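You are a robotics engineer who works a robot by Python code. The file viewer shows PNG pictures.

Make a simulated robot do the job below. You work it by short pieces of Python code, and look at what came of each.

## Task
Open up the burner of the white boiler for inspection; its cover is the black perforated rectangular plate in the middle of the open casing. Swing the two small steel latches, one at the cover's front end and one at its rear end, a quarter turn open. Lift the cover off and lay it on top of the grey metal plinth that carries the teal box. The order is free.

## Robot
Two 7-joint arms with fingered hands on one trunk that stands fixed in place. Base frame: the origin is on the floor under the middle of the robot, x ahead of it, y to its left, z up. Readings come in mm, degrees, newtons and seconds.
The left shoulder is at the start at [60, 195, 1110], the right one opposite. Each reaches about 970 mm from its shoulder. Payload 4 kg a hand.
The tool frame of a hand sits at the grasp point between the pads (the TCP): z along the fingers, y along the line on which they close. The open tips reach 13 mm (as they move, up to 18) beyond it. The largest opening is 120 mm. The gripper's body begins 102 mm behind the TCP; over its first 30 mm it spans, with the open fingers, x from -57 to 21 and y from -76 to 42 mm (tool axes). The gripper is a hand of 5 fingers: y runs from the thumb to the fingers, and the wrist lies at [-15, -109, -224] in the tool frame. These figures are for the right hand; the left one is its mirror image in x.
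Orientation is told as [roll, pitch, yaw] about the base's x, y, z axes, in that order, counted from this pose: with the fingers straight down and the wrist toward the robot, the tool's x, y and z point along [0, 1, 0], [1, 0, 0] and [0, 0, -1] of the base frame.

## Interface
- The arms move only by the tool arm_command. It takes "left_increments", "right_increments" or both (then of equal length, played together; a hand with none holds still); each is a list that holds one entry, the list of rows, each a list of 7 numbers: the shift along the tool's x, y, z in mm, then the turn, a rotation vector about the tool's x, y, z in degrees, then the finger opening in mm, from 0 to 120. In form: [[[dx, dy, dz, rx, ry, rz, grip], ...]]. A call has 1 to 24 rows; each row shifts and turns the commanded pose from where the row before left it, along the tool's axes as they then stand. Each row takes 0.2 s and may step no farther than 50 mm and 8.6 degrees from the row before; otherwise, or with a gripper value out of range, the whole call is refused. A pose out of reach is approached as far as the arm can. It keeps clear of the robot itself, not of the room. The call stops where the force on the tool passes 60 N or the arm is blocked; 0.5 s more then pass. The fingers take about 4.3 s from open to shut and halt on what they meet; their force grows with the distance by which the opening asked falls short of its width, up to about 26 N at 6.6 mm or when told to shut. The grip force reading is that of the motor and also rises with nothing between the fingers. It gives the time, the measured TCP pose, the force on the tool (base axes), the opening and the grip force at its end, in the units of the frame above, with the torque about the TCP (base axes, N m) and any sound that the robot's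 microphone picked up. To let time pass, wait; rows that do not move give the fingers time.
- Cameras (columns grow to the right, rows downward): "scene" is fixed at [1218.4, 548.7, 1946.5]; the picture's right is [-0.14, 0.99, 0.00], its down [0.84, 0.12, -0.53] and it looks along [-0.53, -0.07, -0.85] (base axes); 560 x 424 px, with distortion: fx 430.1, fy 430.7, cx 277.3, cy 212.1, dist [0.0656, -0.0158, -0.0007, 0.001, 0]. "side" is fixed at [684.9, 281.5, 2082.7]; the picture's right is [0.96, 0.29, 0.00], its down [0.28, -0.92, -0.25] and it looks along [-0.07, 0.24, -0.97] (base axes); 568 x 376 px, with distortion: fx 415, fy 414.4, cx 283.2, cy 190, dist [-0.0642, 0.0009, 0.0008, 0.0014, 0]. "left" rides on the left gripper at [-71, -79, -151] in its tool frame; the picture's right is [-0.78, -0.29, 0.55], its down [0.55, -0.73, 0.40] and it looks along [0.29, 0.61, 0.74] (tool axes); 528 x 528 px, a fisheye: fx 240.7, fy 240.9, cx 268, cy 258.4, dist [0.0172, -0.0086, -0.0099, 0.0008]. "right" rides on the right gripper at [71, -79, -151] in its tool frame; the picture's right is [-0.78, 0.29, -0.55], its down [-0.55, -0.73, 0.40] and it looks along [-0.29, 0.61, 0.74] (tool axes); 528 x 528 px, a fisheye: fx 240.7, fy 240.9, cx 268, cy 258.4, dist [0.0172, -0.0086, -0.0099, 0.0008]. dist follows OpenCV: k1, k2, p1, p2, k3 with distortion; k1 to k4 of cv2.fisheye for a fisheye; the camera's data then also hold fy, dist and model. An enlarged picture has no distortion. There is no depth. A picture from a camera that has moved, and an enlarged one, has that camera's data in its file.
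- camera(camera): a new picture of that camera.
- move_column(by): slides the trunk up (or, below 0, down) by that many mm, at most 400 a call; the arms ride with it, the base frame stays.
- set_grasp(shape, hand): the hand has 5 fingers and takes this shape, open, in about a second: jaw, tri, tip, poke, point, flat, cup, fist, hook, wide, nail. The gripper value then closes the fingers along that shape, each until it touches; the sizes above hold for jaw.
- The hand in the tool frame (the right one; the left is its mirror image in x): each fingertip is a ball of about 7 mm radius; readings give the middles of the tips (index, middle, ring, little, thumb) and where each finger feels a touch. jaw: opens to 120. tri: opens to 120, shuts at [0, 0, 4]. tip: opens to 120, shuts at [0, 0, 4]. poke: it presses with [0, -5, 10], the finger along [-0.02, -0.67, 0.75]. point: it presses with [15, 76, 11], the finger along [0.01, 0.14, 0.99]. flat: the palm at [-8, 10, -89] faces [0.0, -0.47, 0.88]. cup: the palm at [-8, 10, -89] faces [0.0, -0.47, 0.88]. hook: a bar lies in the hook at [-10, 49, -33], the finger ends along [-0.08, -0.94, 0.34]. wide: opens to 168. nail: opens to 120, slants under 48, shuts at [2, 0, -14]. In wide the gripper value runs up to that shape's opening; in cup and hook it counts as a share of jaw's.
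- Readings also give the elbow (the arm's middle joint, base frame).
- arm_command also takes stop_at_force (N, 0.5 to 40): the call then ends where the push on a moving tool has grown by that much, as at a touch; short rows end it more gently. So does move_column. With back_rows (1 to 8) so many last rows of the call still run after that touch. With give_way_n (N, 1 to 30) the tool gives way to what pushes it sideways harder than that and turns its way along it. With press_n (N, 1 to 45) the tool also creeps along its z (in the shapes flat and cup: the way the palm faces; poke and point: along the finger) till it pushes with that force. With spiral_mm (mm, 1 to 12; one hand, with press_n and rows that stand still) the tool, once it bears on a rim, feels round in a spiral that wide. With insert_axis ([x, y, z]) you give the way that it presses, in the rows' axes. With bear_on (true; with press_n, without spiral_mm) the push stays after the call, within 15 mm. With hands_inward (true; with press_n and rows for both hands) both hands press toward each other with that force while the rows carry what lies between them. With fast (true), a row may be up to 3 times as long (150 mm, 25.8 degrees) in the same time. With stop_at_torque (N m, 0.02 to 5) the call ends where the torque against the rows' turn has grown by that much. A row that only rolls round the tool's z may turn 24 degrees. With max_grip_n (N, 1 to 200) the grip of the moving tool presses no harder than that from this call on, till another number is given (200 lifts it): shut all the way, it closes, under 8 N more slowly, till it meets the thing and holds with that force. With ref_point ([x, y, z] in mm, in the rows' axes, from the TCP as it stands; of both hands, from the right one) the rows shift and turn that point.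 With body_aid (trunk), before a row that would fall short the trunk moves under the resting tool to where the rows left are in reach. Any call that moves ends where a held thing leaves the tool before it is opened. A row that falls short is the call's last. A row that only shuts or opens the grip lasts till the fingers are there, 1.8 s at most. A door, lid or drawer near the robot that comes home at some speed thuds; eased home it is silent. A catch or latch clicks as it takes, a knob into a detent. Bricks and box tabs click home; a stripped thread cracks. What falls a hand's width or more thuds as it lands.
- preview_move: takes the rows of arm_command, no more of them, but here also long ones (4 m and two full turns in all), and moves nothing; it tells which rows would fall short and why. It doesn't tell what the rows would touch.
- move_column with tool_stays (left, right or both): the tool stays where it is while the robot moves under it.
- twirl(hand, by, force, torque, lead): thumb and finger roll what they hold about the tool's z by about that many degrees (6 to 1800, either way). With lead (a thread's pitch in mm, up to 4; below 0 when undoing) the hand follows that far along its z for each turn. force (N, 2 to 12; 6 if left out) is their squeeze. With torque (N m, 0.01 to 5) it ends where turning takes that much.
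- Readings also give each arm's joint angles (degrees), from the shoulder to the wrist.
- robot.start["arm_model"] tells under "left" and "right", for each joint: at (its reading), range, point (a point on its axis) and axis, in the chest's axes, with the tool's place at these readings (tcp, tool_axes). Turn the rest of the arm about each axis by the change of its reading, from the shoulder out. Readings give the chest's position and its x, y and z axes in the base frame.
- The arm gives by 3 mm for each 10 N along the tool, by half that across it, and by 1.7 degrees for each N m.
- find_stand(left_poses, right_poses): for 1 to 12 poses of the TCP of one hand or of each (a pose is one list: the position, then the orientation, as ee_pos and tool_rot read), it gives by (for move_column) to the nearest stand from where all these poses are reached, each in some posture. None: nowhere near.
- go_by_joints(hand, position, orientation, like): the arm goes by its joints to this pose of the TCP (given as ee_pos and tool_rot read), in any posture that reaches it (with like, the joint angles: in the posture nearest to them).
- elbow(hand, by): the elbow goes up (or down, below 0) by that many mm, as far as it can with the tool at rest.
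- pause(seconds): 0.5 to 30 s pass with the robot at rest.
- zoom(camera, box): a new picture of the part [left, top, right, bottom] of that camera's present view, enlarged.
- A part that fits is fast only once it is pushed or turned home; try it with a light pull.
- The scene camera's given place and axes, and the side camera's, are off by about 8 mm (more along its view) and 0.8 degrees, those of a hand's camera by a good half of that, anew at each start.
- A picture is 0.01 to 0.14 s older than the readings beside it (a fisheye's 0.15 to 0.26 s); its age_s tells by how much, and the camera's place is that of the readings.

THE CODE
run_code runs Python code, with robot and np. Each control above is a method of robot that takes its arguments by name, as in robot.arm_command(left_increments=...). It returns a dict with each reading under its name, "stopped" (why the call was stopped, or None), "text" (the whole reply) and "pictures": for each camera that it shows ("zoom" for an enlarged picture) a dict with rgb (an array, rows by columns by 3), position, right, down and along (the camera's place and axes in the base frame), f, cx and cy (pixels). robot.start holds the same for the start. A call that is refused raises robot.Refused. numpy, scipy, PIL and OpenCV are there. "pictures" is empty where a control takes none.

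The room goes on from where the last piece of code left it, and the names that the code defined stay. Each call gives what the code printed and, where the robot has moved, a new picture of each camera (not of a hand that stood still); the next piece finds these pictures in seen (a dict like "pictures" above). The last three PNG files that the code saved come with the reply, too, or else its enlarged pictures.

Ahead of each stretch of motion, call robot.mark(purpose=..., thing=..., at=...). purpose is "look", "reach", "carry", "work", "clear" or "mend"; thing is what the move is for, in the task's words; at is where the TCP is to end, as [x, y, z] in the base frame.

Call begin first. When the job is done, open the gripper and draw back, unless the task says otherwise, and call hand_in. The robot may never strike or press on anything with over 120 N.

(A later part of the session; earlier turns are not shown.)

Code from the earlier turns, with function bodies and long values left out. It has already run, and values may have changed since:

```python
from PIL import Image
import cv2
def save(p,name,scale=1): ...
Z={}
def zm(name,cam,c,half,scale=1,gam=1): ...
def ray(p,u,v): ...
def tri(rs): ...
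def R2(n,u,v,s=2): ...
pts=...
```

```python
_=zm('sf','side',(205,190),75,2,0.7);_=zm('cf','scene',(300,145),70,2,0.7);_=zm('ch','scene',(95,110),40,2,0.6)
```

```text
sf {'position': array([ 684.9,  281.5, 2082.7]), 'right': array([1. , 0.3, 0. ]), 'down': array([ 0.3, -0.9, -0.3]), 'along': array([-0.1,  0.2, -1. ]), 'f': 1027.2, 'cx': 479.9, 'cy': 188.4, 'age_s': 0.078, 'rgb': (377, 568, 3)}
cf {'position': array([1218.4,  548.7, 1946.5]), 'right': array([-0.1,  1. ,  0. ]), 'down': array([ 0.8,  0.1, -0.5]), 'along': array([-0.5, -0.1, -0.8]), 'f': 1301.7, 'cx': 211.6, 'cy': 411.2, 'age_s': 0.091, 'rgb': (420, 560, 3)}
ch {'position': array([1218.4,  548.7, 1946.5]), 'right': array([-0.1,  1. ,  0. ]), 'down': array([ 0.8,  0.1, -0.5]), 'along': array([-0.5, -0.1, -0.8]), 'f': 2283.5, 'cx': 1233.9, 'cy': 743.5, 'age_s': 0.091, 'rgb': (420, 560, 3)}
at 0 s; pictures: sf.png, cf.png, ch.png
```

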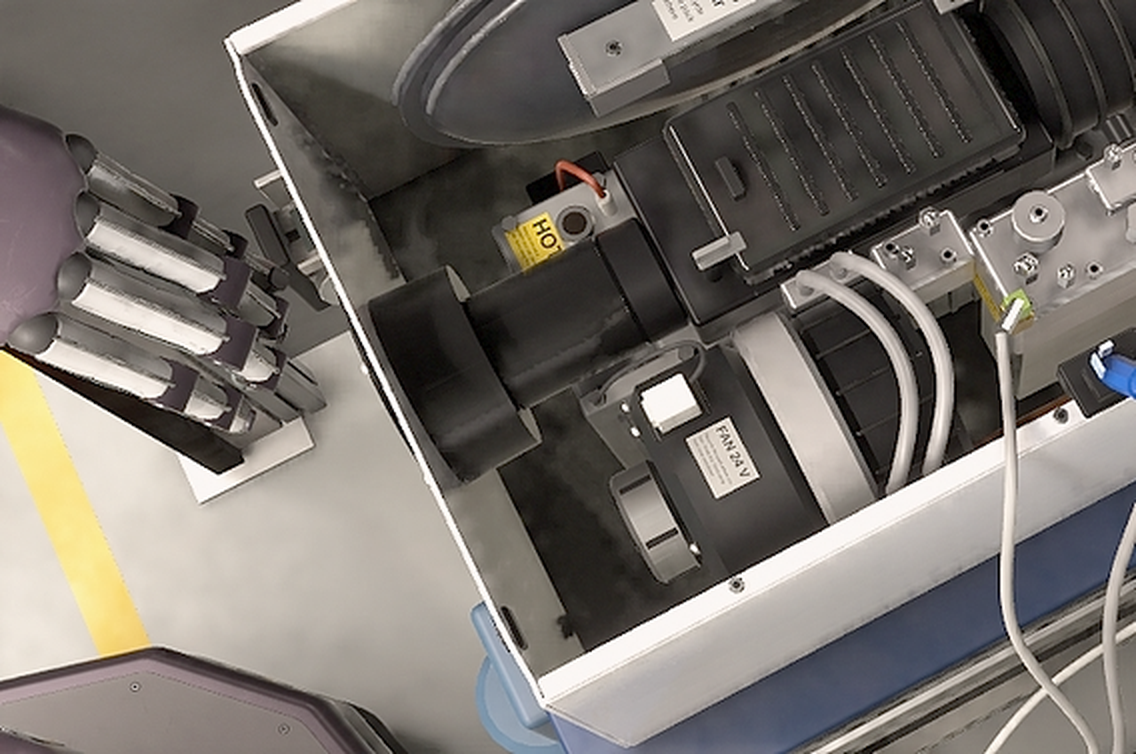

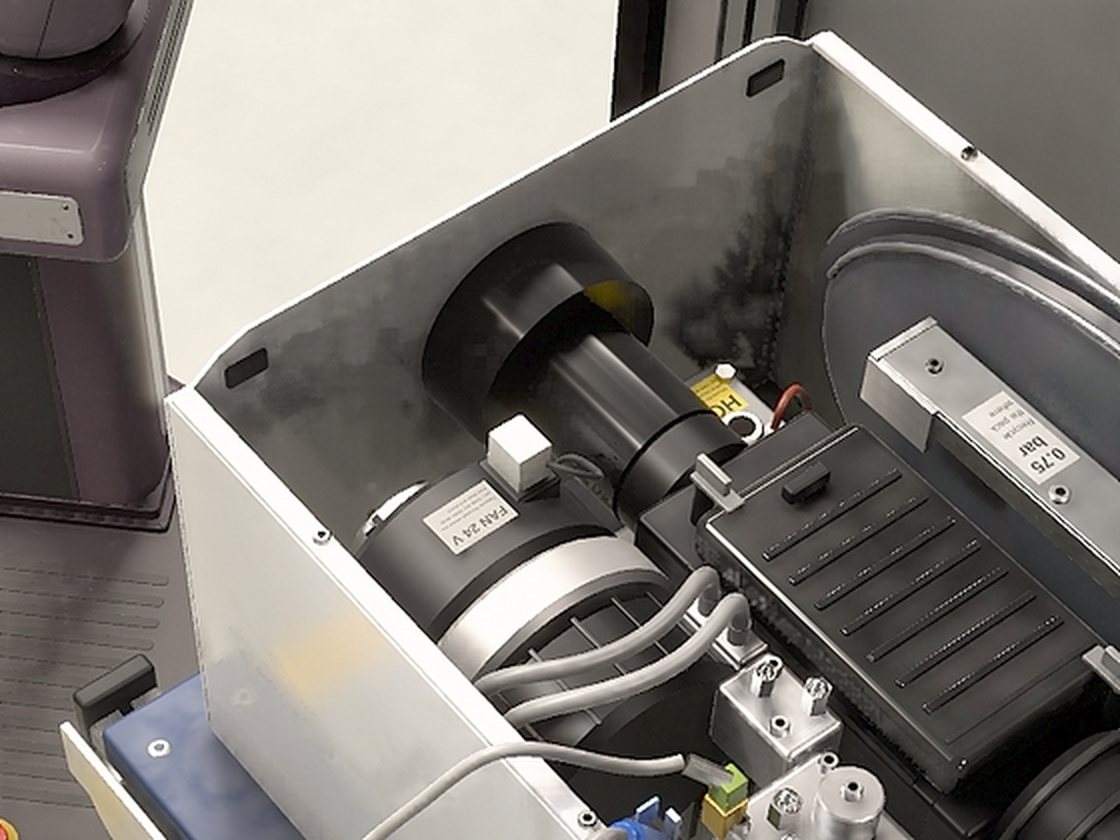

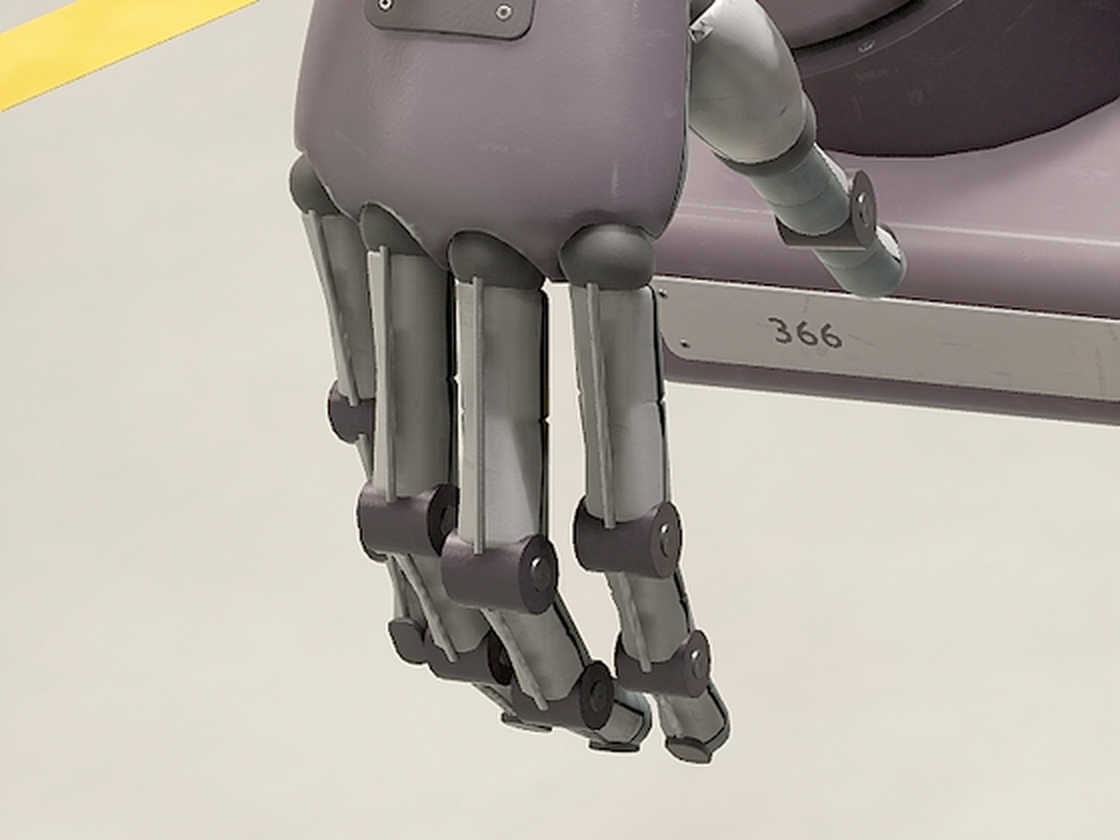

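```python
from scipy.optimize import least_squares
from scipy.spatial.transform import Rotation as Rot
camof={}
for n in Z: camof[n]={'s':'side','c':'scene','l':'left','r':'right'}.get(n[0])
camof['z1']='side';camof['z2']='scene'
OBS={k:list(v) for k,v in pts.items()}
OBS['A fin top outer'].append(('ll',469,686)); OBS['A fin top inner'].append(('ll',397,660))
OBS['A plate tip R'].append(('ll',413,636));OBS['A plate back R'].append(('ll',513,673))
OBS.update({
'h1':[('sp',606,192),('cp',775,441),('rp',440,337),('lp',130,737)],
'h2':[('sp',755,449),('cp',528,623),('rp',794,396),('lp',232,475)],
'h3':[('sp',363,326),('cp',614,228),('rp',501,628),('lp',406,735)],
'h4':[('sp',209,368),('cp',562,104),('rp',477,814)],
'h5':[('sp',224,432),('cp',507,124),('rp',582,825),('lp',624,706)],
'h6':[('sp',173,474),('cp',468,89),('rp',617,901),('lp',716,690)],
'h7':[('sp',506,592),('cp',375,387)],
'pc':[('sp',811,1),('cp',1023,645),('rp',281,52)],
'green':[('sp',966,369),('cp',626,828),('rp',783,200),('lp',45,441)],
'teal1':[('sp',431,567),('cp',387,272),('rp',837,637),('lp',514,425)],
'teal2':[('sp',262,663),('cp',299,142),('rp',893,829),('lp',756,391)],
'teal3':[('sp',487,671),('cp',293,333),('lp',552,314)],
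'rimscrew':[('sf',737,584),('cf',321,536),('lw',683,262)],
'rimscrew2':[('sf',1061,414),('cf',587,818)],
'valve':[('sm',935,545),('cm',454,711),('ll',53,235)],
'vs1':[('sm',837,571),('cm',417,667),('ll',166,335)],
'vs2':[('sm',772,623),('cm',340,611),('ll',235,327)],
'vs3':[('sm',668,608),('cm',332,518),('ll',280,430)],
'fan1':[('sf',719,500),('cf',423,519),('ll',877,144)],
'fan2':[('sf',761,476),('cf',457,555),('ll',774,124)],
'fan3':[('sf',728,414),('cf',518,514),('ll',711,286)],
'sight':[('sm',102,565),('cm',281,152),('lw',585,873)],
'br1':[('sm',171,250),('cm',581,57)],
'br2':[('sm',452,142),('cm',775,255)],
'lab1':[('sm',241,166),('cm',687,98)],
'lab2':[('sm',426,168),('cm',745,241)],
'cornerL':[('sf',226,42),('cf',828,33)],
'cornerR':[('sf',546,706),('cf',167,402),('lw',960,283)],
})
KNOWN={}
def toolR(rpy): return Rot.from_euler('xyz',rpy,degrees=True).as_matrix()@np.array([[0,1,0],[1,0,0],[0,0,-1.]])
st=robot.start
def tipw(r,h,i): return np.array(r[h+'_ee_pos'])+toolR(r[h+'_tool_rot'])@np.array(r[h+'_fingertips'][i])
KNOWN['rth']=(tipw(st,'right',4),[('ch',872,264)])
KNOWN['rix']=(tipw(st,'right',0),[('ch',697,722)])
CAMS=['side','scene','left','right']
OFF={c:np.zeros(6) for c in CAMS}
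def campose(n,off=None):
    p=Z[n];o=(OFF if off is None else off)[camof[n]]
    R=np.array([p['right'],p['down'],p['along']]).T
    return np.array(p['position'])+R@o[:3],R@Rot.from_rotvec(np.radians(o[3:])).as_matrix()
def proj(n,X,off=None,s=2):
    c,R=campose(n,off);p=Z[n];q=(np.array(X)-c)@R
    return (np.stack([q[...,0]/q[...,2]*p['f']+p['cx'],q[...,1]/q[...,2]*p['f']+p['cy']],-1)+.5)*s-.5
def cray(n,u,v,s=2):
    c,R=campose(n);p=Z[n]
    d=R@np.array([((u+.5)/s-.5-p['cx'])/p['f'],((v+.5)/s-.5-p['cy'])/p['f'],1]);return c,d/np.linalg.norm(d)
def ctri(*a): 
    X,e=tri([cray(*b) for b in a]); return X,np.array(e)
def onz(n,u,v,z):
    c,d=cray(n,u,v);return c+d*(z-c[2])/d[2]
LEVEL=[['h1','h2','h3','h4','h5','h6','h7','pc'],['A fin top outer','A fin top inner','B fin top outer','B fin top inner'],
 ['A plate tip L','A plate tip R','A plate back R','B plate tip L','B plate tip R','B plate back R'],['rib1 R','rib6 L','rib5 L'],['cornerL','cornerR'],['rimscrew','rimscrew2'],['br1','br2']]
def BA():
    global OFF,P
    names=list(OBS)
    x0=np.concatenate([OFF[c] for c in CAMS]+[ctri(*OBS[k])[0] for k in names])
    def f(x):
        off={c:x[6*i:6*i+6] for i,c in enumerate(CAMS)};Pp=dict(zip(names,x[24:].reshape(-1,3)));r=[]
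        cp={n:campose(n,off) for n in {o[0] for v in OBS.values() for o in v}|{o[0] for v in KNOWN.values() for o in v[1]}}
        def res(X,n,u,v,mm):
            c,R=cp[n];p=Z[n];q=(X-c)@R
            uv=(q[:2]/q[2]*p['f']+[p['cx'],p['cy']]+.5)*2-.5
            return (uv-[u,v])/np.hypot(1.5,mm*2*p['f']/q[2])
        for c in CAMS:
            k=1 if c in('side','scene') else .55
            r+=list(off[c]/(k*np.array([5,5,8,.5,.5,.5])))
        for k in names:
            for o in OBS[k]: r+=list(res(Pp[k],*o,0.3))
        for k,(X,ob) in KNOWN.items():
            for o in ob: r+=list(res(X,*o,1.2))
        for L in LEVEL:
            z=np.array([Pp[k][2] for k in L]);r+=list((z-z.mean())/.3)
        return np.array(r)
    s=least_squares(f,x0,loss='soft_l1',f_scale=2)
    OFF={c:s.x[6*i:6*i+6] for i,c in enumerate(CAMS)};P=dict(zip(names,s.x[24:].reshape(-1,3)))
    sd=np.sqrt(np.diag(np.linalg.inv(s.jac.T@s.jac)))
    print('rms',np.sqrt(np.mean(s.fun**2)),np.abs(s.fun).max())
    for c in CAMS: print(c,np.round(OFF[c],2).tolist())
    return dict(zip(names,sd[24:].reshape(-1,3)))
sd=BA()
for k in P: print(k,P[k],sd[k],ctri(*OBS[k])[1])
```

```text
rms 0.47634795026501436 2.962762701745231
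side [-2.44, -5.58, 6.82, -0.13, -0.18, 0.23]
scene [-0.95, -7.41, -7.53, 0.28, -0.31, 0.18]
left [-1.2, 1.94, 13.04, -0.72, -0.19, 0.59]
right [2.55, 0.44, 0.5, 0.26, 0.09, -0.06]
A fin top outer [ 449.4  560.1 1063.9] [2.3 2.3 2.4] [0.2 0.2 0.2]
A fin top inner [ 462.7  573.8 1063.9] [2.3 2.4 2.4] [0.2 0.1 0.3]
A plate tip L [ 464.5  581.8 1053.5] [2.4 2.4 2.5] [0. 0.]
A plate tip R [ 471.3  575.5 1053.4] [2.3 2.4 2.5] [0.1 0.1 0.1]
A plate back R [ 452.7  556.7 1053.3] [2.3 2.3 2.5] [0.  0.2 0.2]
handle top L [ 444.6  615.7 1059.9] [2.5 2.6 2.6] [0. 0.]
handle top R [ 459.8  600.  1059.2] [2.4 2.5 2.6] [0.1 0.1]
B fin top inner [ 532.1  739.6 1063.9] [2.6 3.2 2.4] [0.4 0.4]
B fin top outer [ 545.5  753.  1063.9] [2.6 3.3 2.4] [0.1 0.1]
B plate tip L [ 523.7  737.9 1053.4] [2.6 3.2 2.5] [0.1 0.1]
B plate tip R [ 530.5  731.3 1053.4] [2.5 3.2 2.5] [0.1 0.1]
B plate back R [ 548.9  750.1 1053.4] [2.6 3.3 2.5] [0.4 0.4]
rib1 R [ 492.6  593.4 1052. ] [2.3 2.5 2.5] [0.1 0.1]
rib6 L [ 509.7  721.9 1052.1] [2.6 3.1 2.5] [0. 0.]
rib5 L [ 497.4  709.9 1052. ] [2.6 3.1 2.5] [0.2 0.2]
h1 [882.7 465.6 895.1] [2.4 2.4 3.3] [0.4 0.2 0.3 0.6]
h2 [1003.7  344.3  895.1] [2.7 2.3 3.3] [0.1 0.1 0.2 0.3]
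h3 [761.8 344.8 895.1] [2.  1.9 3.3] [0.5 0.3 0.1 0.4]
h4 [679.5 294.1 895.1] [1.9 1.7 3.3] [0.3 0.5 0.2]
h5 [699.2 261.6 895.1] [1.9 1.6 3.3] [0.4 0.3 0.  0.2]
h6 [677.1 229.7 895.1] [1.8 1.6 3.3] [0.4 0.4 0.2 0.4]
h7 [882.5 223.3 895.1] [2.2 2.  3.3] [0.1 0.1]
pc [977.6 619.5 895. ] [2.9 3.2 3.3] [0.2 0.3 0.2]
green [1102.8  422.4  927.3] [3.1 2.7 3.5] [0.2 0.7 0.7 0.3]
teal1 [829.9 227.  946.3] [2.  1.8 3.1] [0.4 0.4 0.3 0.4]
teal2 [753.5 151.1 946.8] [1.8 1.6 3.1] [0.3 0.1 0.5 0.2]
teal3 [873.9 183.3 946.6] [2.1 1.9 3.2] [0.1 0.1 0.2]
rimscrew [ 527.2  402.1 1077.8] [1.9 1.7 2.4] [0.6 0.3 0.3]
rimscrew2 [ 654.9  530.5 1077.8] [2.  2.3 2.4] [0.5 0.5]
valve [ 612.7  636.8 1057.9] [2.3 2.7 2.5] [0.3 0.3 0.1]
vs1 [ 585.5  627.9 1036.3] [2.3 2.7 2.6] [0.2 0.1 0.3]
vs2 [ 572.2  605.7 1040.4] [2.2 2.6 2.6] [0.1 0.2 0.1]
vs3 [ 541.2  601.4 1040.3] [2.3 2.5 2.6] [0.2 0.1 0.1]
fan1 [ 501.3  442.4 1063. ] [2.1 1.8 2.4] [0.9 0.6 0.4]
fan2 [ 518.4  459.8 1062.8] [2.  1.9 2.4] [0.1 0.1 0.1]
fan3 [ 493.6  483.8 1065.1] [2.1 2.  2.4] [1.1 0.7 0.5]
sight [361.1 579.5 986.2] [2.7 2.6 2.9] [0.5 0.3 0.2]
br1 [ 365.1  663.9 1046.6] [2.9 2.9 2.8] [0.2 0.2]
br2 [ 434.9  722.1 1046.6] [2.8 3.2 2.8] [0.1 0.1]
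lab1 [ 375.9  696.3 1045.1] [2.9 3.1 2.9] [0.5 0.5]
lab2 [ 429.4  713.2 1044.7] [2.8 3.1 2.9] [0.5 0.5]
cornerL [ 174.1  600.  1070.2] [3.7 2.9 2.5] [1. 1.]
cornerR [ 455.3  319.8 1070.2] [2.  1.4 2.4] [0.3 0.3 0.1]
at 0 s; pictures: none, as the robot has not moved
```

```python
def zz(name,cam,c,half,gam=.7):
    z=robot.zoom(camera=cam,box=[int(round(x)) for x in [c[0]-half,c[1]-half,c[0]+half,c[1]+half]])['pictures']['zoom']
    Z[name]=z;camof[name]=cam;show(name,gam=gam)
def show(name,balls=(),lines=(),gam=.7,offs=(None,)):
    z=Z[name];im=(255*(z['rgb']/255.)**gam).astype(np.uint8);im=cv2.resize(im,None,fx=2,fy=2,interpolation=cv2.INTER_LANCZOS4)
    for off,col in zip(offs,[(255,0,0),(0,120,255)]):
        c,R=campose(name,off)
        for X,r in balls:
            X=np.array(X,float);d=X-c;d/=np.linalg.norm(d);a=np.cross(d,[.3,.5,.7]);a/=np.linalg.norm(a);b=np.cross(d,a)
            t=np.linspace(0,2*np.pi,40)[:,None]
            cv2.polylines(im,[np.round(proj(name,X+r*(a*np.cos(t)+b*np.sin(t)),off)*16).astype(np.int32)],True,col,1,cv2.LINE_AA,4)
        for L in lines: cv2.polylines(im,[np.round(proj(name,np.array(L),off)*16).astype(np.int32)],False,col,1,cv2.LINE_AA,4)
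    Image.fromarray(im).save(name+'.png')
ZERO={c:np.zeros(6) for c in CAMS}
zz('lt1','left',(240,250),50);zz('lt2','left',(305,395),45)
for n in('lt1','lt2'): show(n,[(tipw(st,'left',i),7) for i in range(5)],offs=(None,ZERO))
show('ch',[(tipw(st,'right',i),7) for i in range(5)],offs=(None,ZERO))
```

```text
at 0 s; pictures: lt1.png, lt2.png, ch.png
```

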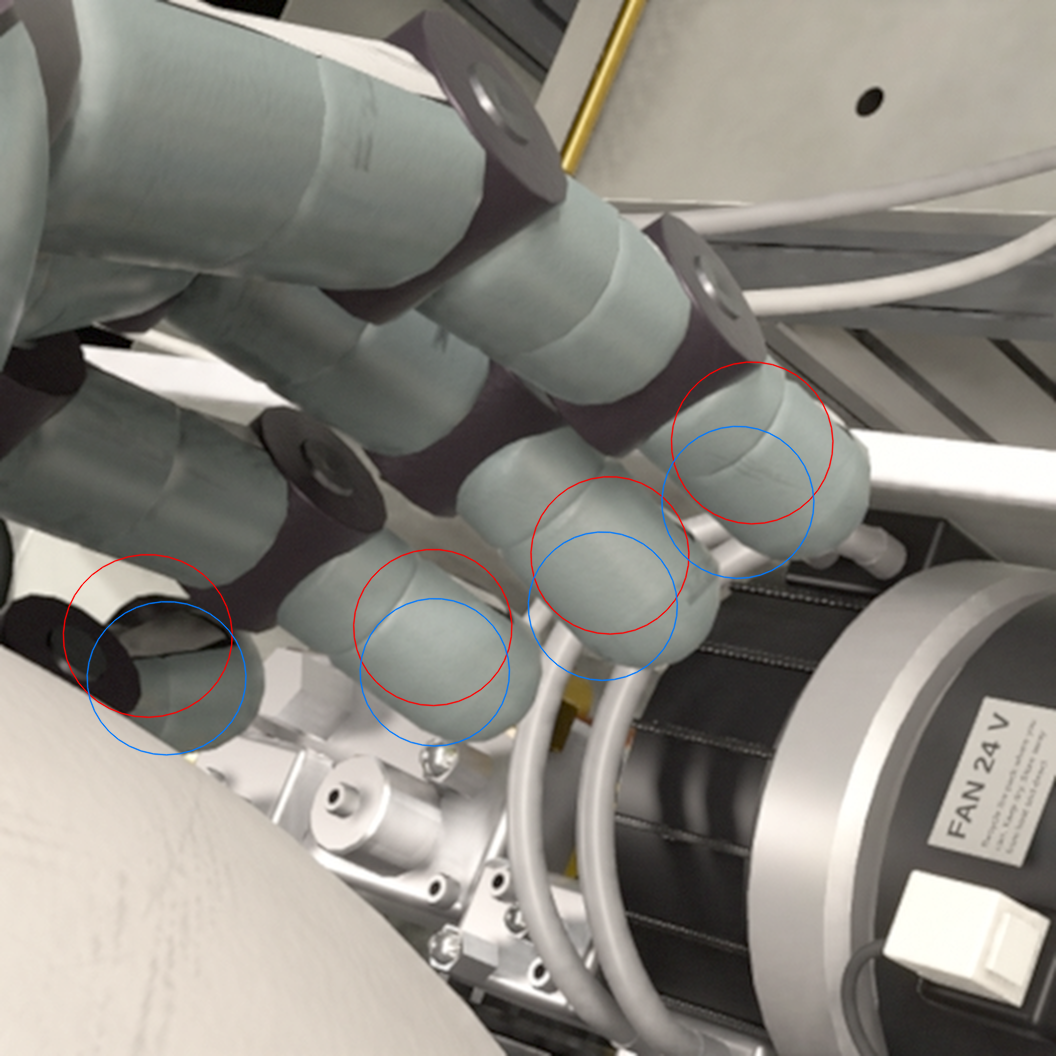

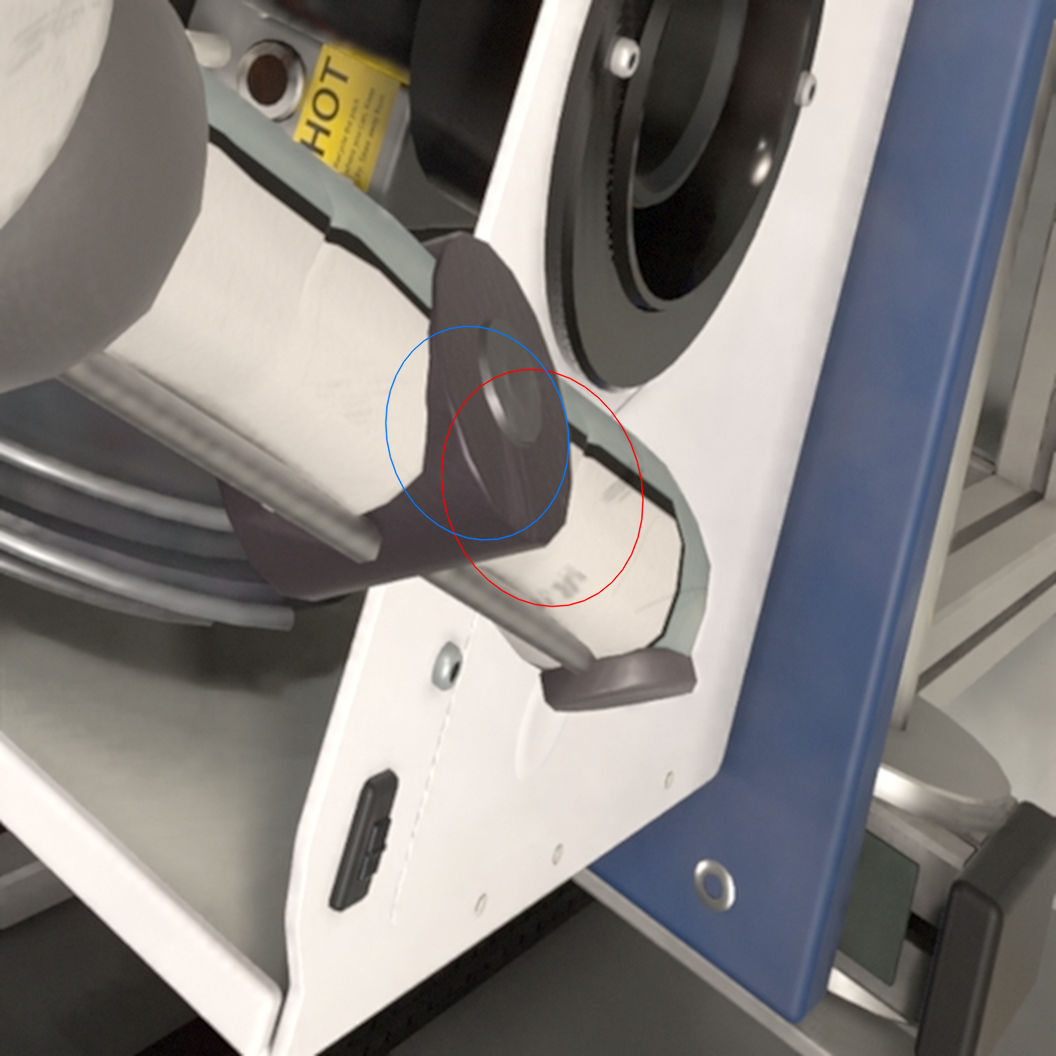

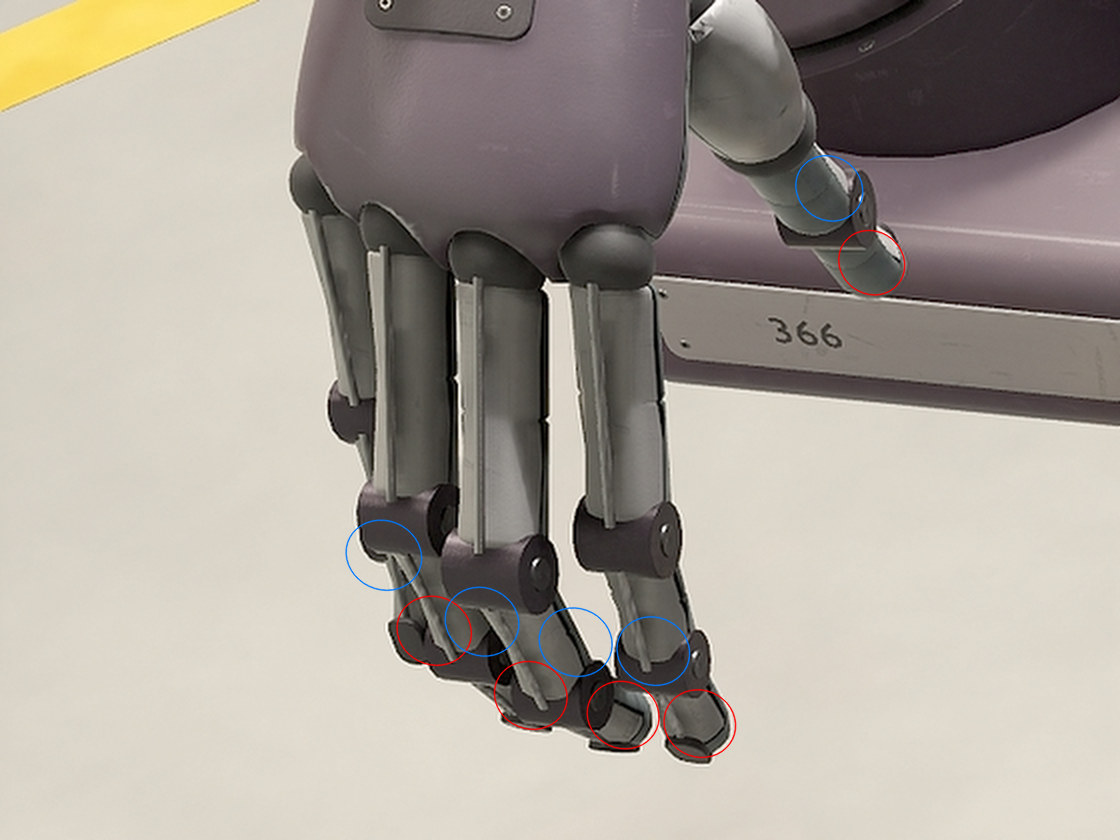

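```python
KNOWN['rth']=(tipw(st,'right',4),[('ch',862,247)])
KNOWN['rix']=(tipw(st,'right',0),[('ch',690,706)])
sd=BA()
ang=np.radians(45.2);U=np.array([np.cos(ang),np.sin(ang),0]);V=np.array([-U[1],U[0],0]);EZ=np.array([0,0,1.])
C0=(P['A fin top outer']+P['B fin top outer'])/2*[1,1,0]
def uv(X): X=np.array(X)-C0; return np.array([X@U,X@V,X[2]])
def W(u,v,z): return C0+u*U+v*V+z*EZ
print(C0)
for k in P: print(k,P[k],uv(P[k]))
def ortho(n,z,u0,u1,v0,v1,s,name,gam=.6,step=20):
    uu,vv=np.meshgrid(np.arange(u0,u1,1/s),np.arange(v1,v0,-1/s))
    X=C0+uu[...,None]*U+vv[...,None]*V+z*EZ
    q=proj(n,X,s=1).astype(np.float32)
    im=cv2.remap((255*(Z[n]['rgb']/255.)**gam).astype(np.uint8),q[...,0],q[...,1],cv2.INTER_CUBIC)
    for a in range(int(np.ceil(u0/step))*step,int(u1),step):
        cv2.putText(im,str(a),(int((a-u0)*s),12),0,.4,(255,255,0))
        for b in range(int(np.ceil(v0/step))*step,int(v1),step):
            cv2.drawMarker(im,(int((a-u0)*s),int((v1-b)*s)),(0,255,0),0,5)
    for b in range(int(np.ceil(v0/step))*step,int(v1),step): cv2.putText(im,str(b),(0,int((v1-b)*s)),0,.4,(255,255,0))
    Image.fromarray(im).save(name)
zc=P['rib1 R'][2]-2
ortho('sm',zc,-140,140,-110,120,4,'o1.png');ortho('cm',zc,-140,140,-110,120,4,'o2.png')
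save(st['pictures']['side'],'side.png',2)
```

```text
rms 0.4888258732782883 3.6871984593887994
side [-1.17, -5.64, 9.32, -0.12, -0.15, 0.24]
scene [-0.25, -4.98, -6.64, 0.24, -0.28, 0.18]
left [-1.04, 2.93, 16.22, -0.72, -0.19, 0.6]
right [0.92, -0.35, 2.79, 0.22, 0.06, -0.06]
[498.9 658.2   0. ]
A fin top outer [ 450.8  561.7 1060.7] [-102.4  -33.9 1060.7]
A fin top inner [ 464.2  575.3 1060.7] [ -83.3  -33.8 1060.7]
A plate tip L [ 465.9  583.4 1050.2] [ -76.3  -29.3 1050.2]
A plate tip R [ 472.7  577.1 1050.2] [ -76.   -38.6 1050.2]
A plate back R [ 454.2  558.3 1050. ] [-102.4  -38.7 1050. ]
handle top L [ 446.   617.3 1056.6] [ -66.3    8.7 1056.6]
handle top R [ 461.3  601.6 1055.9] [ -66.7  -13.2 1055.9]
B fin top inner [ 533.5  741.3 1060.7] [  83.4   34.  1060.7]
B fin top outer [ 547.   754.8 1060.7] [ 102.4   33.9 1060.7]
B plate tip L [ 525.2  739.6 1050.2] [  76.2   38.7 1050.2]
B plate tip R [ 532.   733.  1050.2] [  76.3   29.2 1050.2]
B plate back R [ 550.4  751.8 1050.1] [ 102.7   29.4 1050.1]
rib1 R [ 494.1  595.  1048.8] [ -48.3  -41.1 1048.8]
rib6 L [ 511.1  723.6 1048.9] [  55.    37.4 1048.9]
rib5 L [ 498.9  711.6 1048.8] [  37.9   37.7 1048.8]
h1 [884.5 467.1 891.8] [ 136.  -408.3  891.8]
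h2 [1005.6  345.7  891.7] [ 135.2 -579.8  891.7]
h3 [763.5 346.2 891.8] [ -35.  -407.6  891.8]
h4 [681.1 295.5 891.8] [-129.  -384.9  891.8]
h5 [700.8 262.9 891.8] [-138.3 -421.8  891.8]
h6 [678.7 231.  891.8] [-176.5 -428.6  891.8]
h7 [884.3 224.6 891.8] [ -36.2 -579.   891.8]
pc [979.5 621.2 891.7] [ 312.4 -367.1  891.7]
green [1104.8  423.7  924. ] [ 260.5 -595.2  924. ]
teal1 [831.6 228.2 943.1] [ -70.7 -539.   943.1]
teal2 [755.2 152.3 943.5] [-178.4 -538.4  943.5]
teal3 [875.6 184.5 943.3] [ -70.7 -601.1  943.3]
rimscrew [ 528.7  403.5 1074.6] [-159.8 -200.6 1074.6]
rimscrew2 [ 656.5  532.  1074.6] [  21.4 -200.8 1074.6]
valve [ 614.2  638.4 1054.8] [  67.2  -95.8 1054.8]
vs1 [ 587.   629.5 1033.1] [  41.7  -82.8 1033.1]
vs2 [ 573.8  607.3 1037.2] [  16.6  -89.  1037.2]
vs3 [ 542.7  603.  1037.1] [  -8.4  -70.  1037.1]
fan1 [ 502.7  443.9 1059.7] [-149.4 -153.7 1059.7]
fan2 [ 519.9  461.2 1059.6] [-125.  -153.7 1059.6]
fan3 [ 495.1  485.3 1061.9] [-125.4 -119.2 1061.9]
sight [362.5 581.2 982.8] [-150.8   42.5  982.8]
br1 [ 366.4  665.6 1043.3] [ -88.1   99.2 1043.3]
br2 [ 436.3  723.8 1043.3] [   2.4   90.7 1043.3]
lab1 [ 377.2  698.  1041.8] [ -57.5  114.3 1041.8]
lab2 [ 430.8  714.9 1041.5] [  -7.8   88.3 1041.5]
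cornerL [ 175.4  601.7 1067. ] [-268.1  189.7 1067. ]
cornerR [ 456.7  321.2 1067. ] [-268.9 -207.6 1067. ]
at 0 s; pictures: o1.png, o2.png, side.png
```

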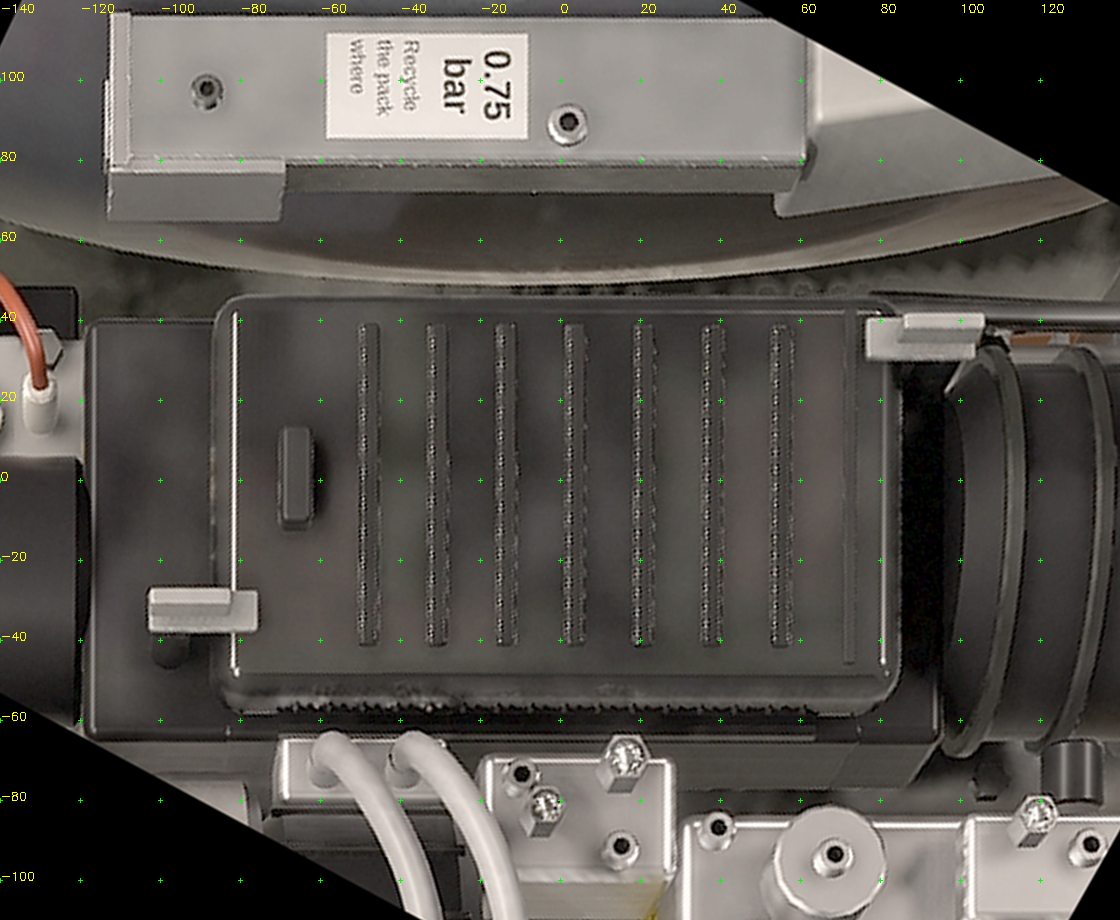

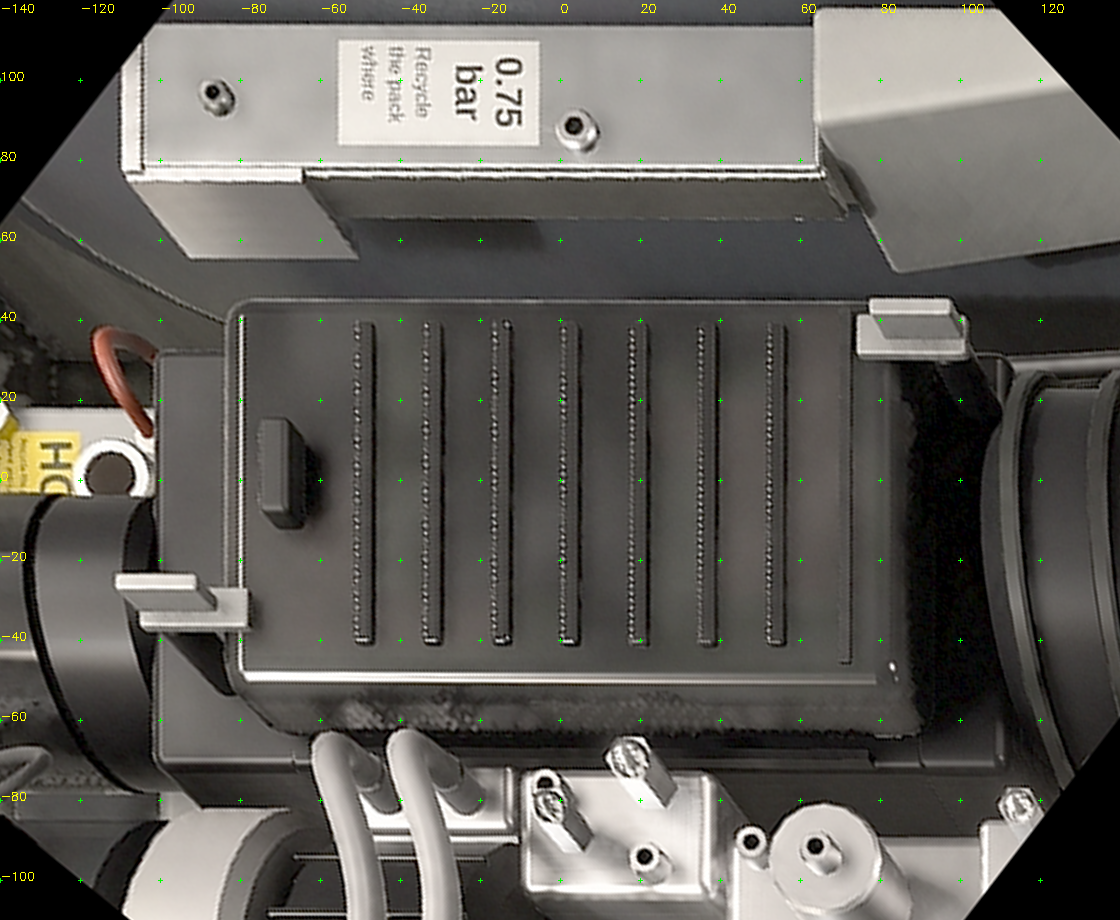

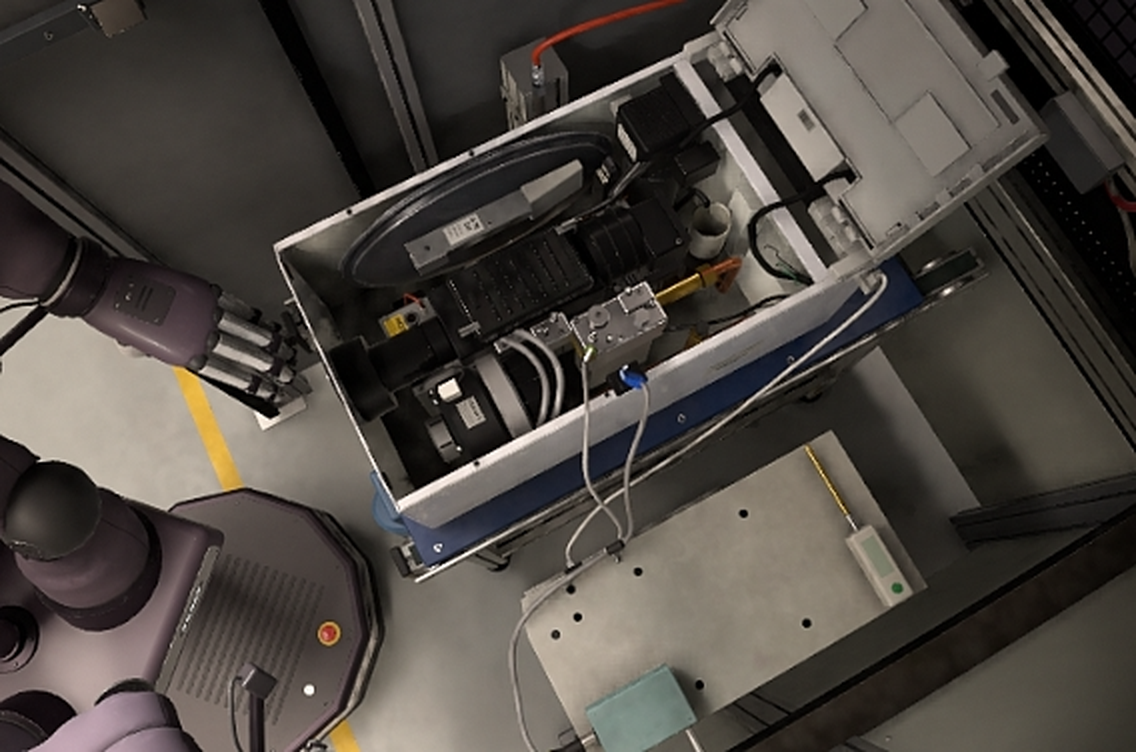

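```python
KNOWN['rth']=(tipw(st,'right',4),[('ch',872,264)])
KNOWN['rix']=(tipw(st,'right',0),[('ch',697,722)])
sd=BA();C0=(P['A fin top outer']+P['B fin top outer'])/2*[1,1,0]
X=onz('sf',243,465,0);print('post foot',X,uv(X))
X=onz('sf',325,400,0);print('post foot',X,uv(X))
Z['sw']=robot.zoom(camera='side',box=[0,0,300,200])['pictures']['zoom'];camof['sw']='side';show('sw',gam=.55)
Z['cw']=robot.zoom(camera='scene',box=[290,0,560,205])['pictures']['zoom'];camof['cw']='scene';show('cw',gam=.55)
cur={'p':np.array(st['left_ee_pos']),'R':toolR(st['left_tool_rot']),'g':120.}
def rpy(R): return Rot.from_matrix(R@np.array([[0,1,0],[1,0,0],[0,0,-1.]])).as_euler('xyz',degrees=True)
def Rz(a): return Rot.from_euler('z',a,degrees=True).as_matrix()
def Rax(ax,a): return Rot.from_rotvec(np.array(ax)*np.radians(a)).as_matrix()
def rows_for(poses,start=None):
    p,R=(cur['p'],cur['R']) if start is None else start;rows=[]
    for q,Q,g in poses:
        rows.append([*map(float,R.T@(q-p)),*map(float,np.degrees(Rot.from_matrix(R.T@Q).as_rotvec())),float(g)]);p,R=q,Q
    return rows
pA=W(-97.5,-34,1063);pB=W(97.5,34,1063)
for nm,pp in(('A',pA),('B',pB)):
  for lean in(0,15,25,35):
    R0=Rax(V,-lean)@toolR([0,0,-44.8])
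    print(nm,lean,R0[:,2],[robot.find_stand(left_poses=[[*pp.tolist(),*rpy(Rz(a)@R0).tolist()]]).get('by') for a in(-90,-45,0,45,90)])
    R0=Rax(V,-lean)@toolR([0,0,135.2])
    print('   135',[robot.find_stand(left_poses=[[*pp.tolist(),*rpy(Rz(a)@R0).tolist()]]).get('by') for a in(-90,-45,0,45,90)])
print(robot.find_stand(left_poses=[[*pA.tolist(),0,0,0]])['text'])
```

```text
rms 0.4763477915314689 2.9627497563480976
side [-2.44, -5.58, 6.82, -0.13, -0.18, 0.23]
scene [-0.95, -7.41, -7.53, 0.28, -0.31, 0.18]
left [-1.2, 1.94, 13.04, -0.72, -0.19, 0.59]
right [2.55, 0.44, 0.5, 0.26, 0.09, -0.06]
post foot [-167.8  495.3    0. ] [-583.2  358.4    0. ]
post foot [-111.8  584.7    0. ] [-480.3  381.7    0. ]
A 0 [ 0.  0. -1.] [None, 0.0, 0.0, 0.0, 0.0]
   135 [0.0, 0.0, 0.0, 0.0, None]
A 15 [ 0.2  0.2 -1. ] [None, 0.0, 0.0, 0.0, 0.0]
   135 [0.0, 0.0, 0.0, 0.0, None]
A 25 [ 0.3  0.3 -0.9] [None, 0.0, 0.0, 0.0, 0.0]
   135 [0.0, 0.0, 0.0, 0.0, None]
A 35 [ 0.4  0.4 -0.8] [None, 0.0, 0.0, 0.0, 0.0]
   135 [0.0, 0.0, 0.0, 0.0, None]
B 0 [ 0.  0. -1.] [None, None, None, None, 0.0]
   135 [0.0, 0.0, None, None, None]
B 15 [ 0.2  0.2 -1. ] [None, None, None, 0.0, 0.0]
   135 [0.0, 0.0, 0.0, None, None]
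B 25 [ 0.3  0.3 -0.9] [None, None, None, 0.0, 0.0]
   135 [0.0, 0.0, 0.0, None, None]
B 35 [ 0.4  0.4 -0.8] [None, None, 0.0, 0.0, 0.0]
   135 [0.0, 0.0, 0.0, None, None]
by: 0.0
at 0 s; pictures: scene, side, sw.png, cw.png
```

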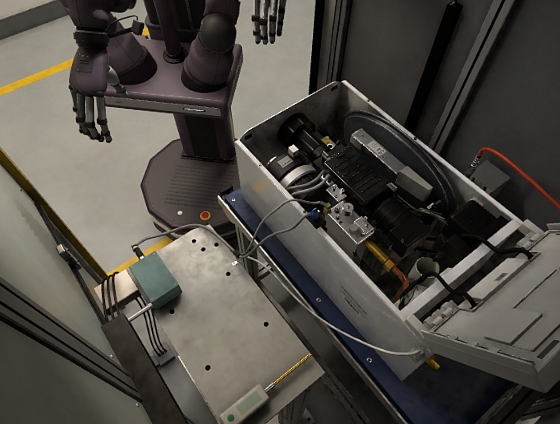

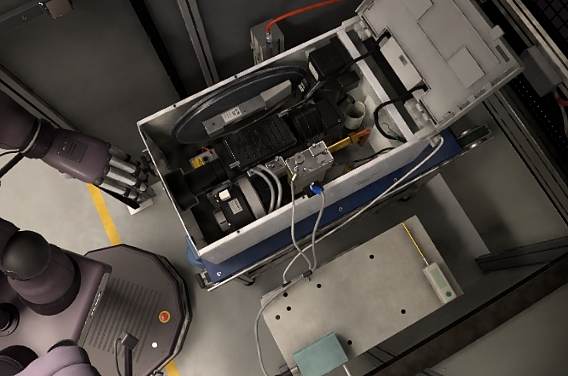

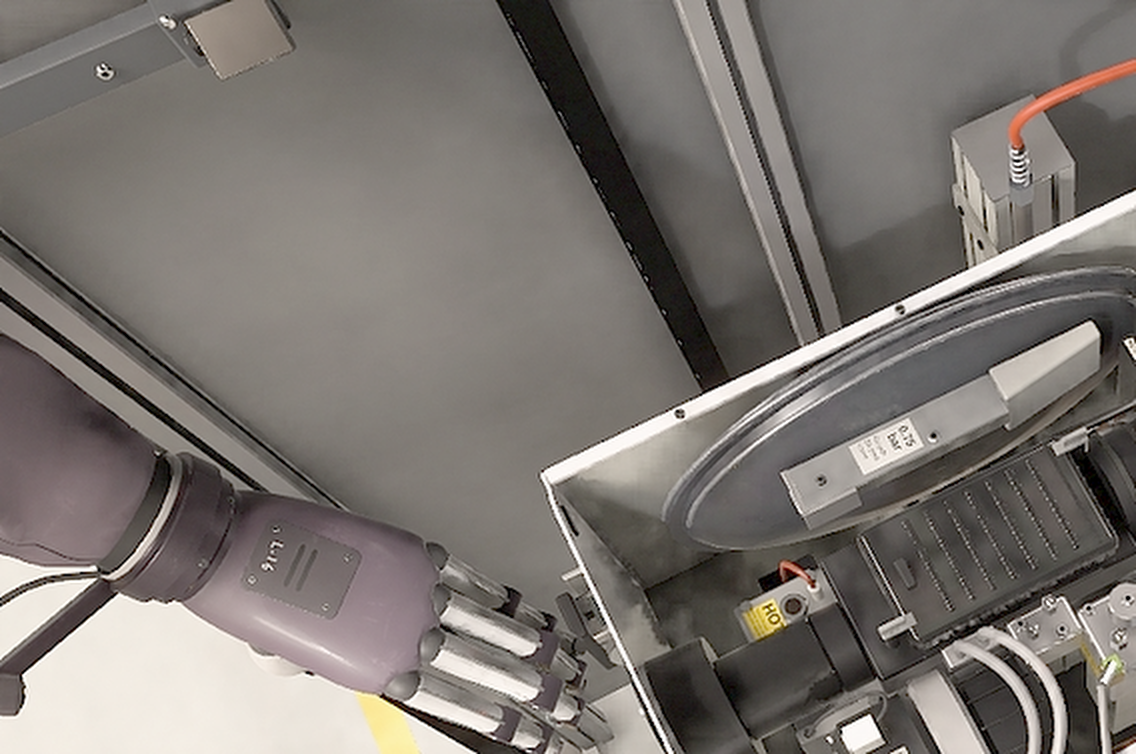

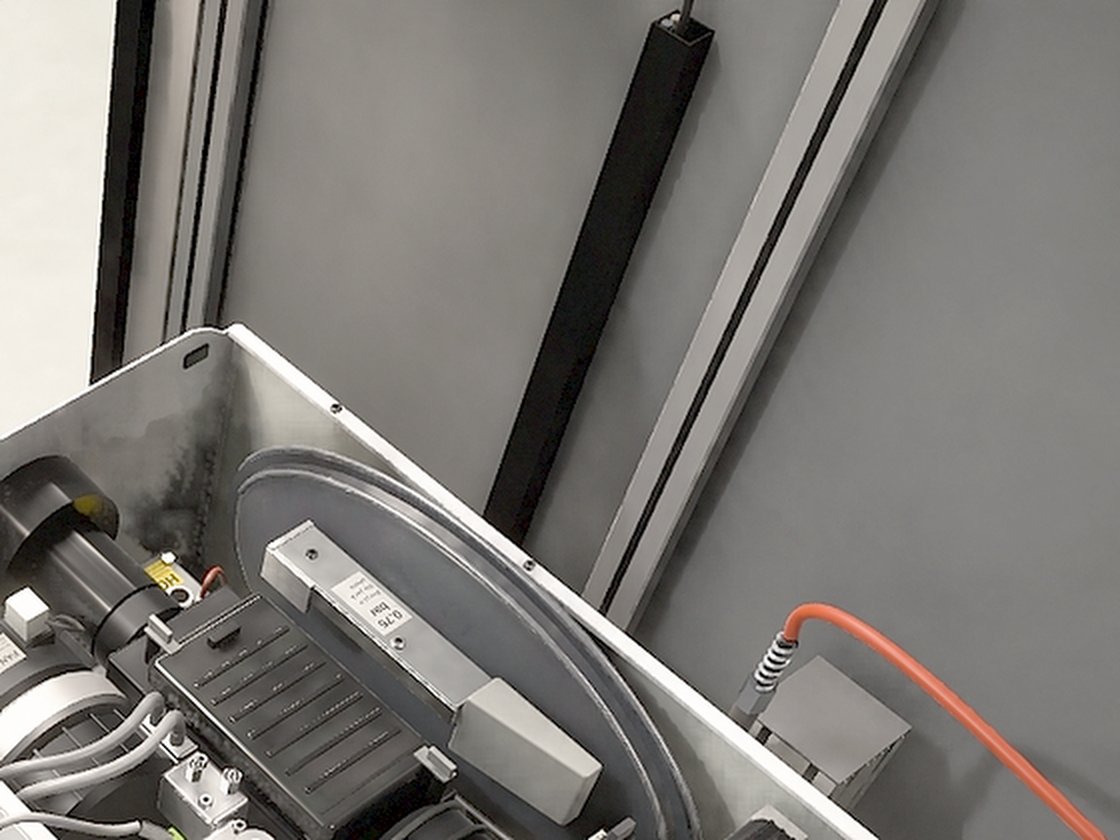

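```python
LOG=[]
def upd(r,quiet=False):
    global last
    last=r;LOG.append(r)
    cur['p']=np.array(r['left_ee_pos']);cur['R']=toolR(r['left_tool_rot'])
    if not quiet:
        print('\n'.join(l for l in r['text'].split('\n') if not l.startswith(('right','chest axes'))))
        print('stopped',r['stopped'],'tcp uv',uv(cur['p']),'index uv',uv(tipw(r,'left',0)),'thumb uv',uv(tipw(r,'left',4)),'elbow uv',uv(r['left_elbow']))
    return r
def bez(pts,t):
    pts=[np.array(p,float) for p in pts]
    while len(pts)>1: pts=[a+(b-a)*t for a,b in zip(pts,pts[1:])]
    return pts[0]
def path(pts,R1,g,n,g0=None):
    rv=Rot.from_matrix(R1@cur['R'].T).as_rotvec();out=[]
    for i in range(1,n+1):
        t=i/n;s=.3*t+.7*(3*t*t-2*t**3)
        out.append((bez([cur['p']]+list(pts),s),Rot.from_rotvec(rv*s).as_matrix()@cur['R'],g if g0 is None else g0+(g-g0)*t))
    return out
def go(poses,**k): return upd(robot.arm_command(left_increments=[rows_for(poses)],**k))
def prev(poses): print(robot.preview_move(left_increments=[rows_for(poses)])['text'])
RP=toolR([0,0,45.2]);tp=np.array([-15,75,4.])
hov=W(-86,-49,1092)-RP@tp
ps=path([hov+[-20,-20,120],hov],RP,120,13)
prev(ps+[(W(-86,-49,1061)-RP@tp,RP,120),(W(-86,-49,1090)-RP@tp,RP,120),(W(86,49,1090)-RP@tp,RP,120),(W(106,49,1061)-RP@tp,RP,120)])
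robot.mark(purpose='reach',thing='front steel latch',at=(W(-86,-49,1061)-RP@tp).tolist())
r=upd(robot.set_grasp(shape='point',hand='left'))
```

```text
every row is in reach
left fingertips at the last pose, as now bent (base frame): [[525.0, 765.0, 1061.0], [513.0, 777.0, 1061.0], [502.0, 790.0, 1066.0], [492.0, 801.0, 1084.0], [426.0, 675.0, 1064.0]]
t: 1.6
left_ee_pos: [300.0, 387.7, 1332.4]
left_tool_rot: [-0.1, 0.2, 0.1]
left_wrist_force: [-0.5, -0.4, 0.2]
left_wrist_torque: [0.01, 0.0, 0.0]
left_grip_width: 114.3
left_finger_force: 0.1
left_shape: point
left_fingertips: [[-15.3, 75.1, 3.7], [9.1, -11.9, -67.3], [23.1, -13.0, -72.0], [37.1, -13.0, -74.3], [-19.5, 47.7, -29.2]]
left_joint angles: [10.0, -36.0, 6.7, 103.7, -10.4, 73.2, -10.5]
left_elbow: [-111.2, 266.2, 1413.2]
trunk travel left (down, up): [-532.0, 58.0]
chest position: [0.8, 0.9, 1110.5]
stopped None tcp uv [-329.9  -49.4 1332.4] index uv [-287.8 -113.4 1328.5] thumb uv [-310.   -97.  1361.5] elbow uv [-705.9  156.8 1413.2]
at 2 s; pictures: scene, left, side
```

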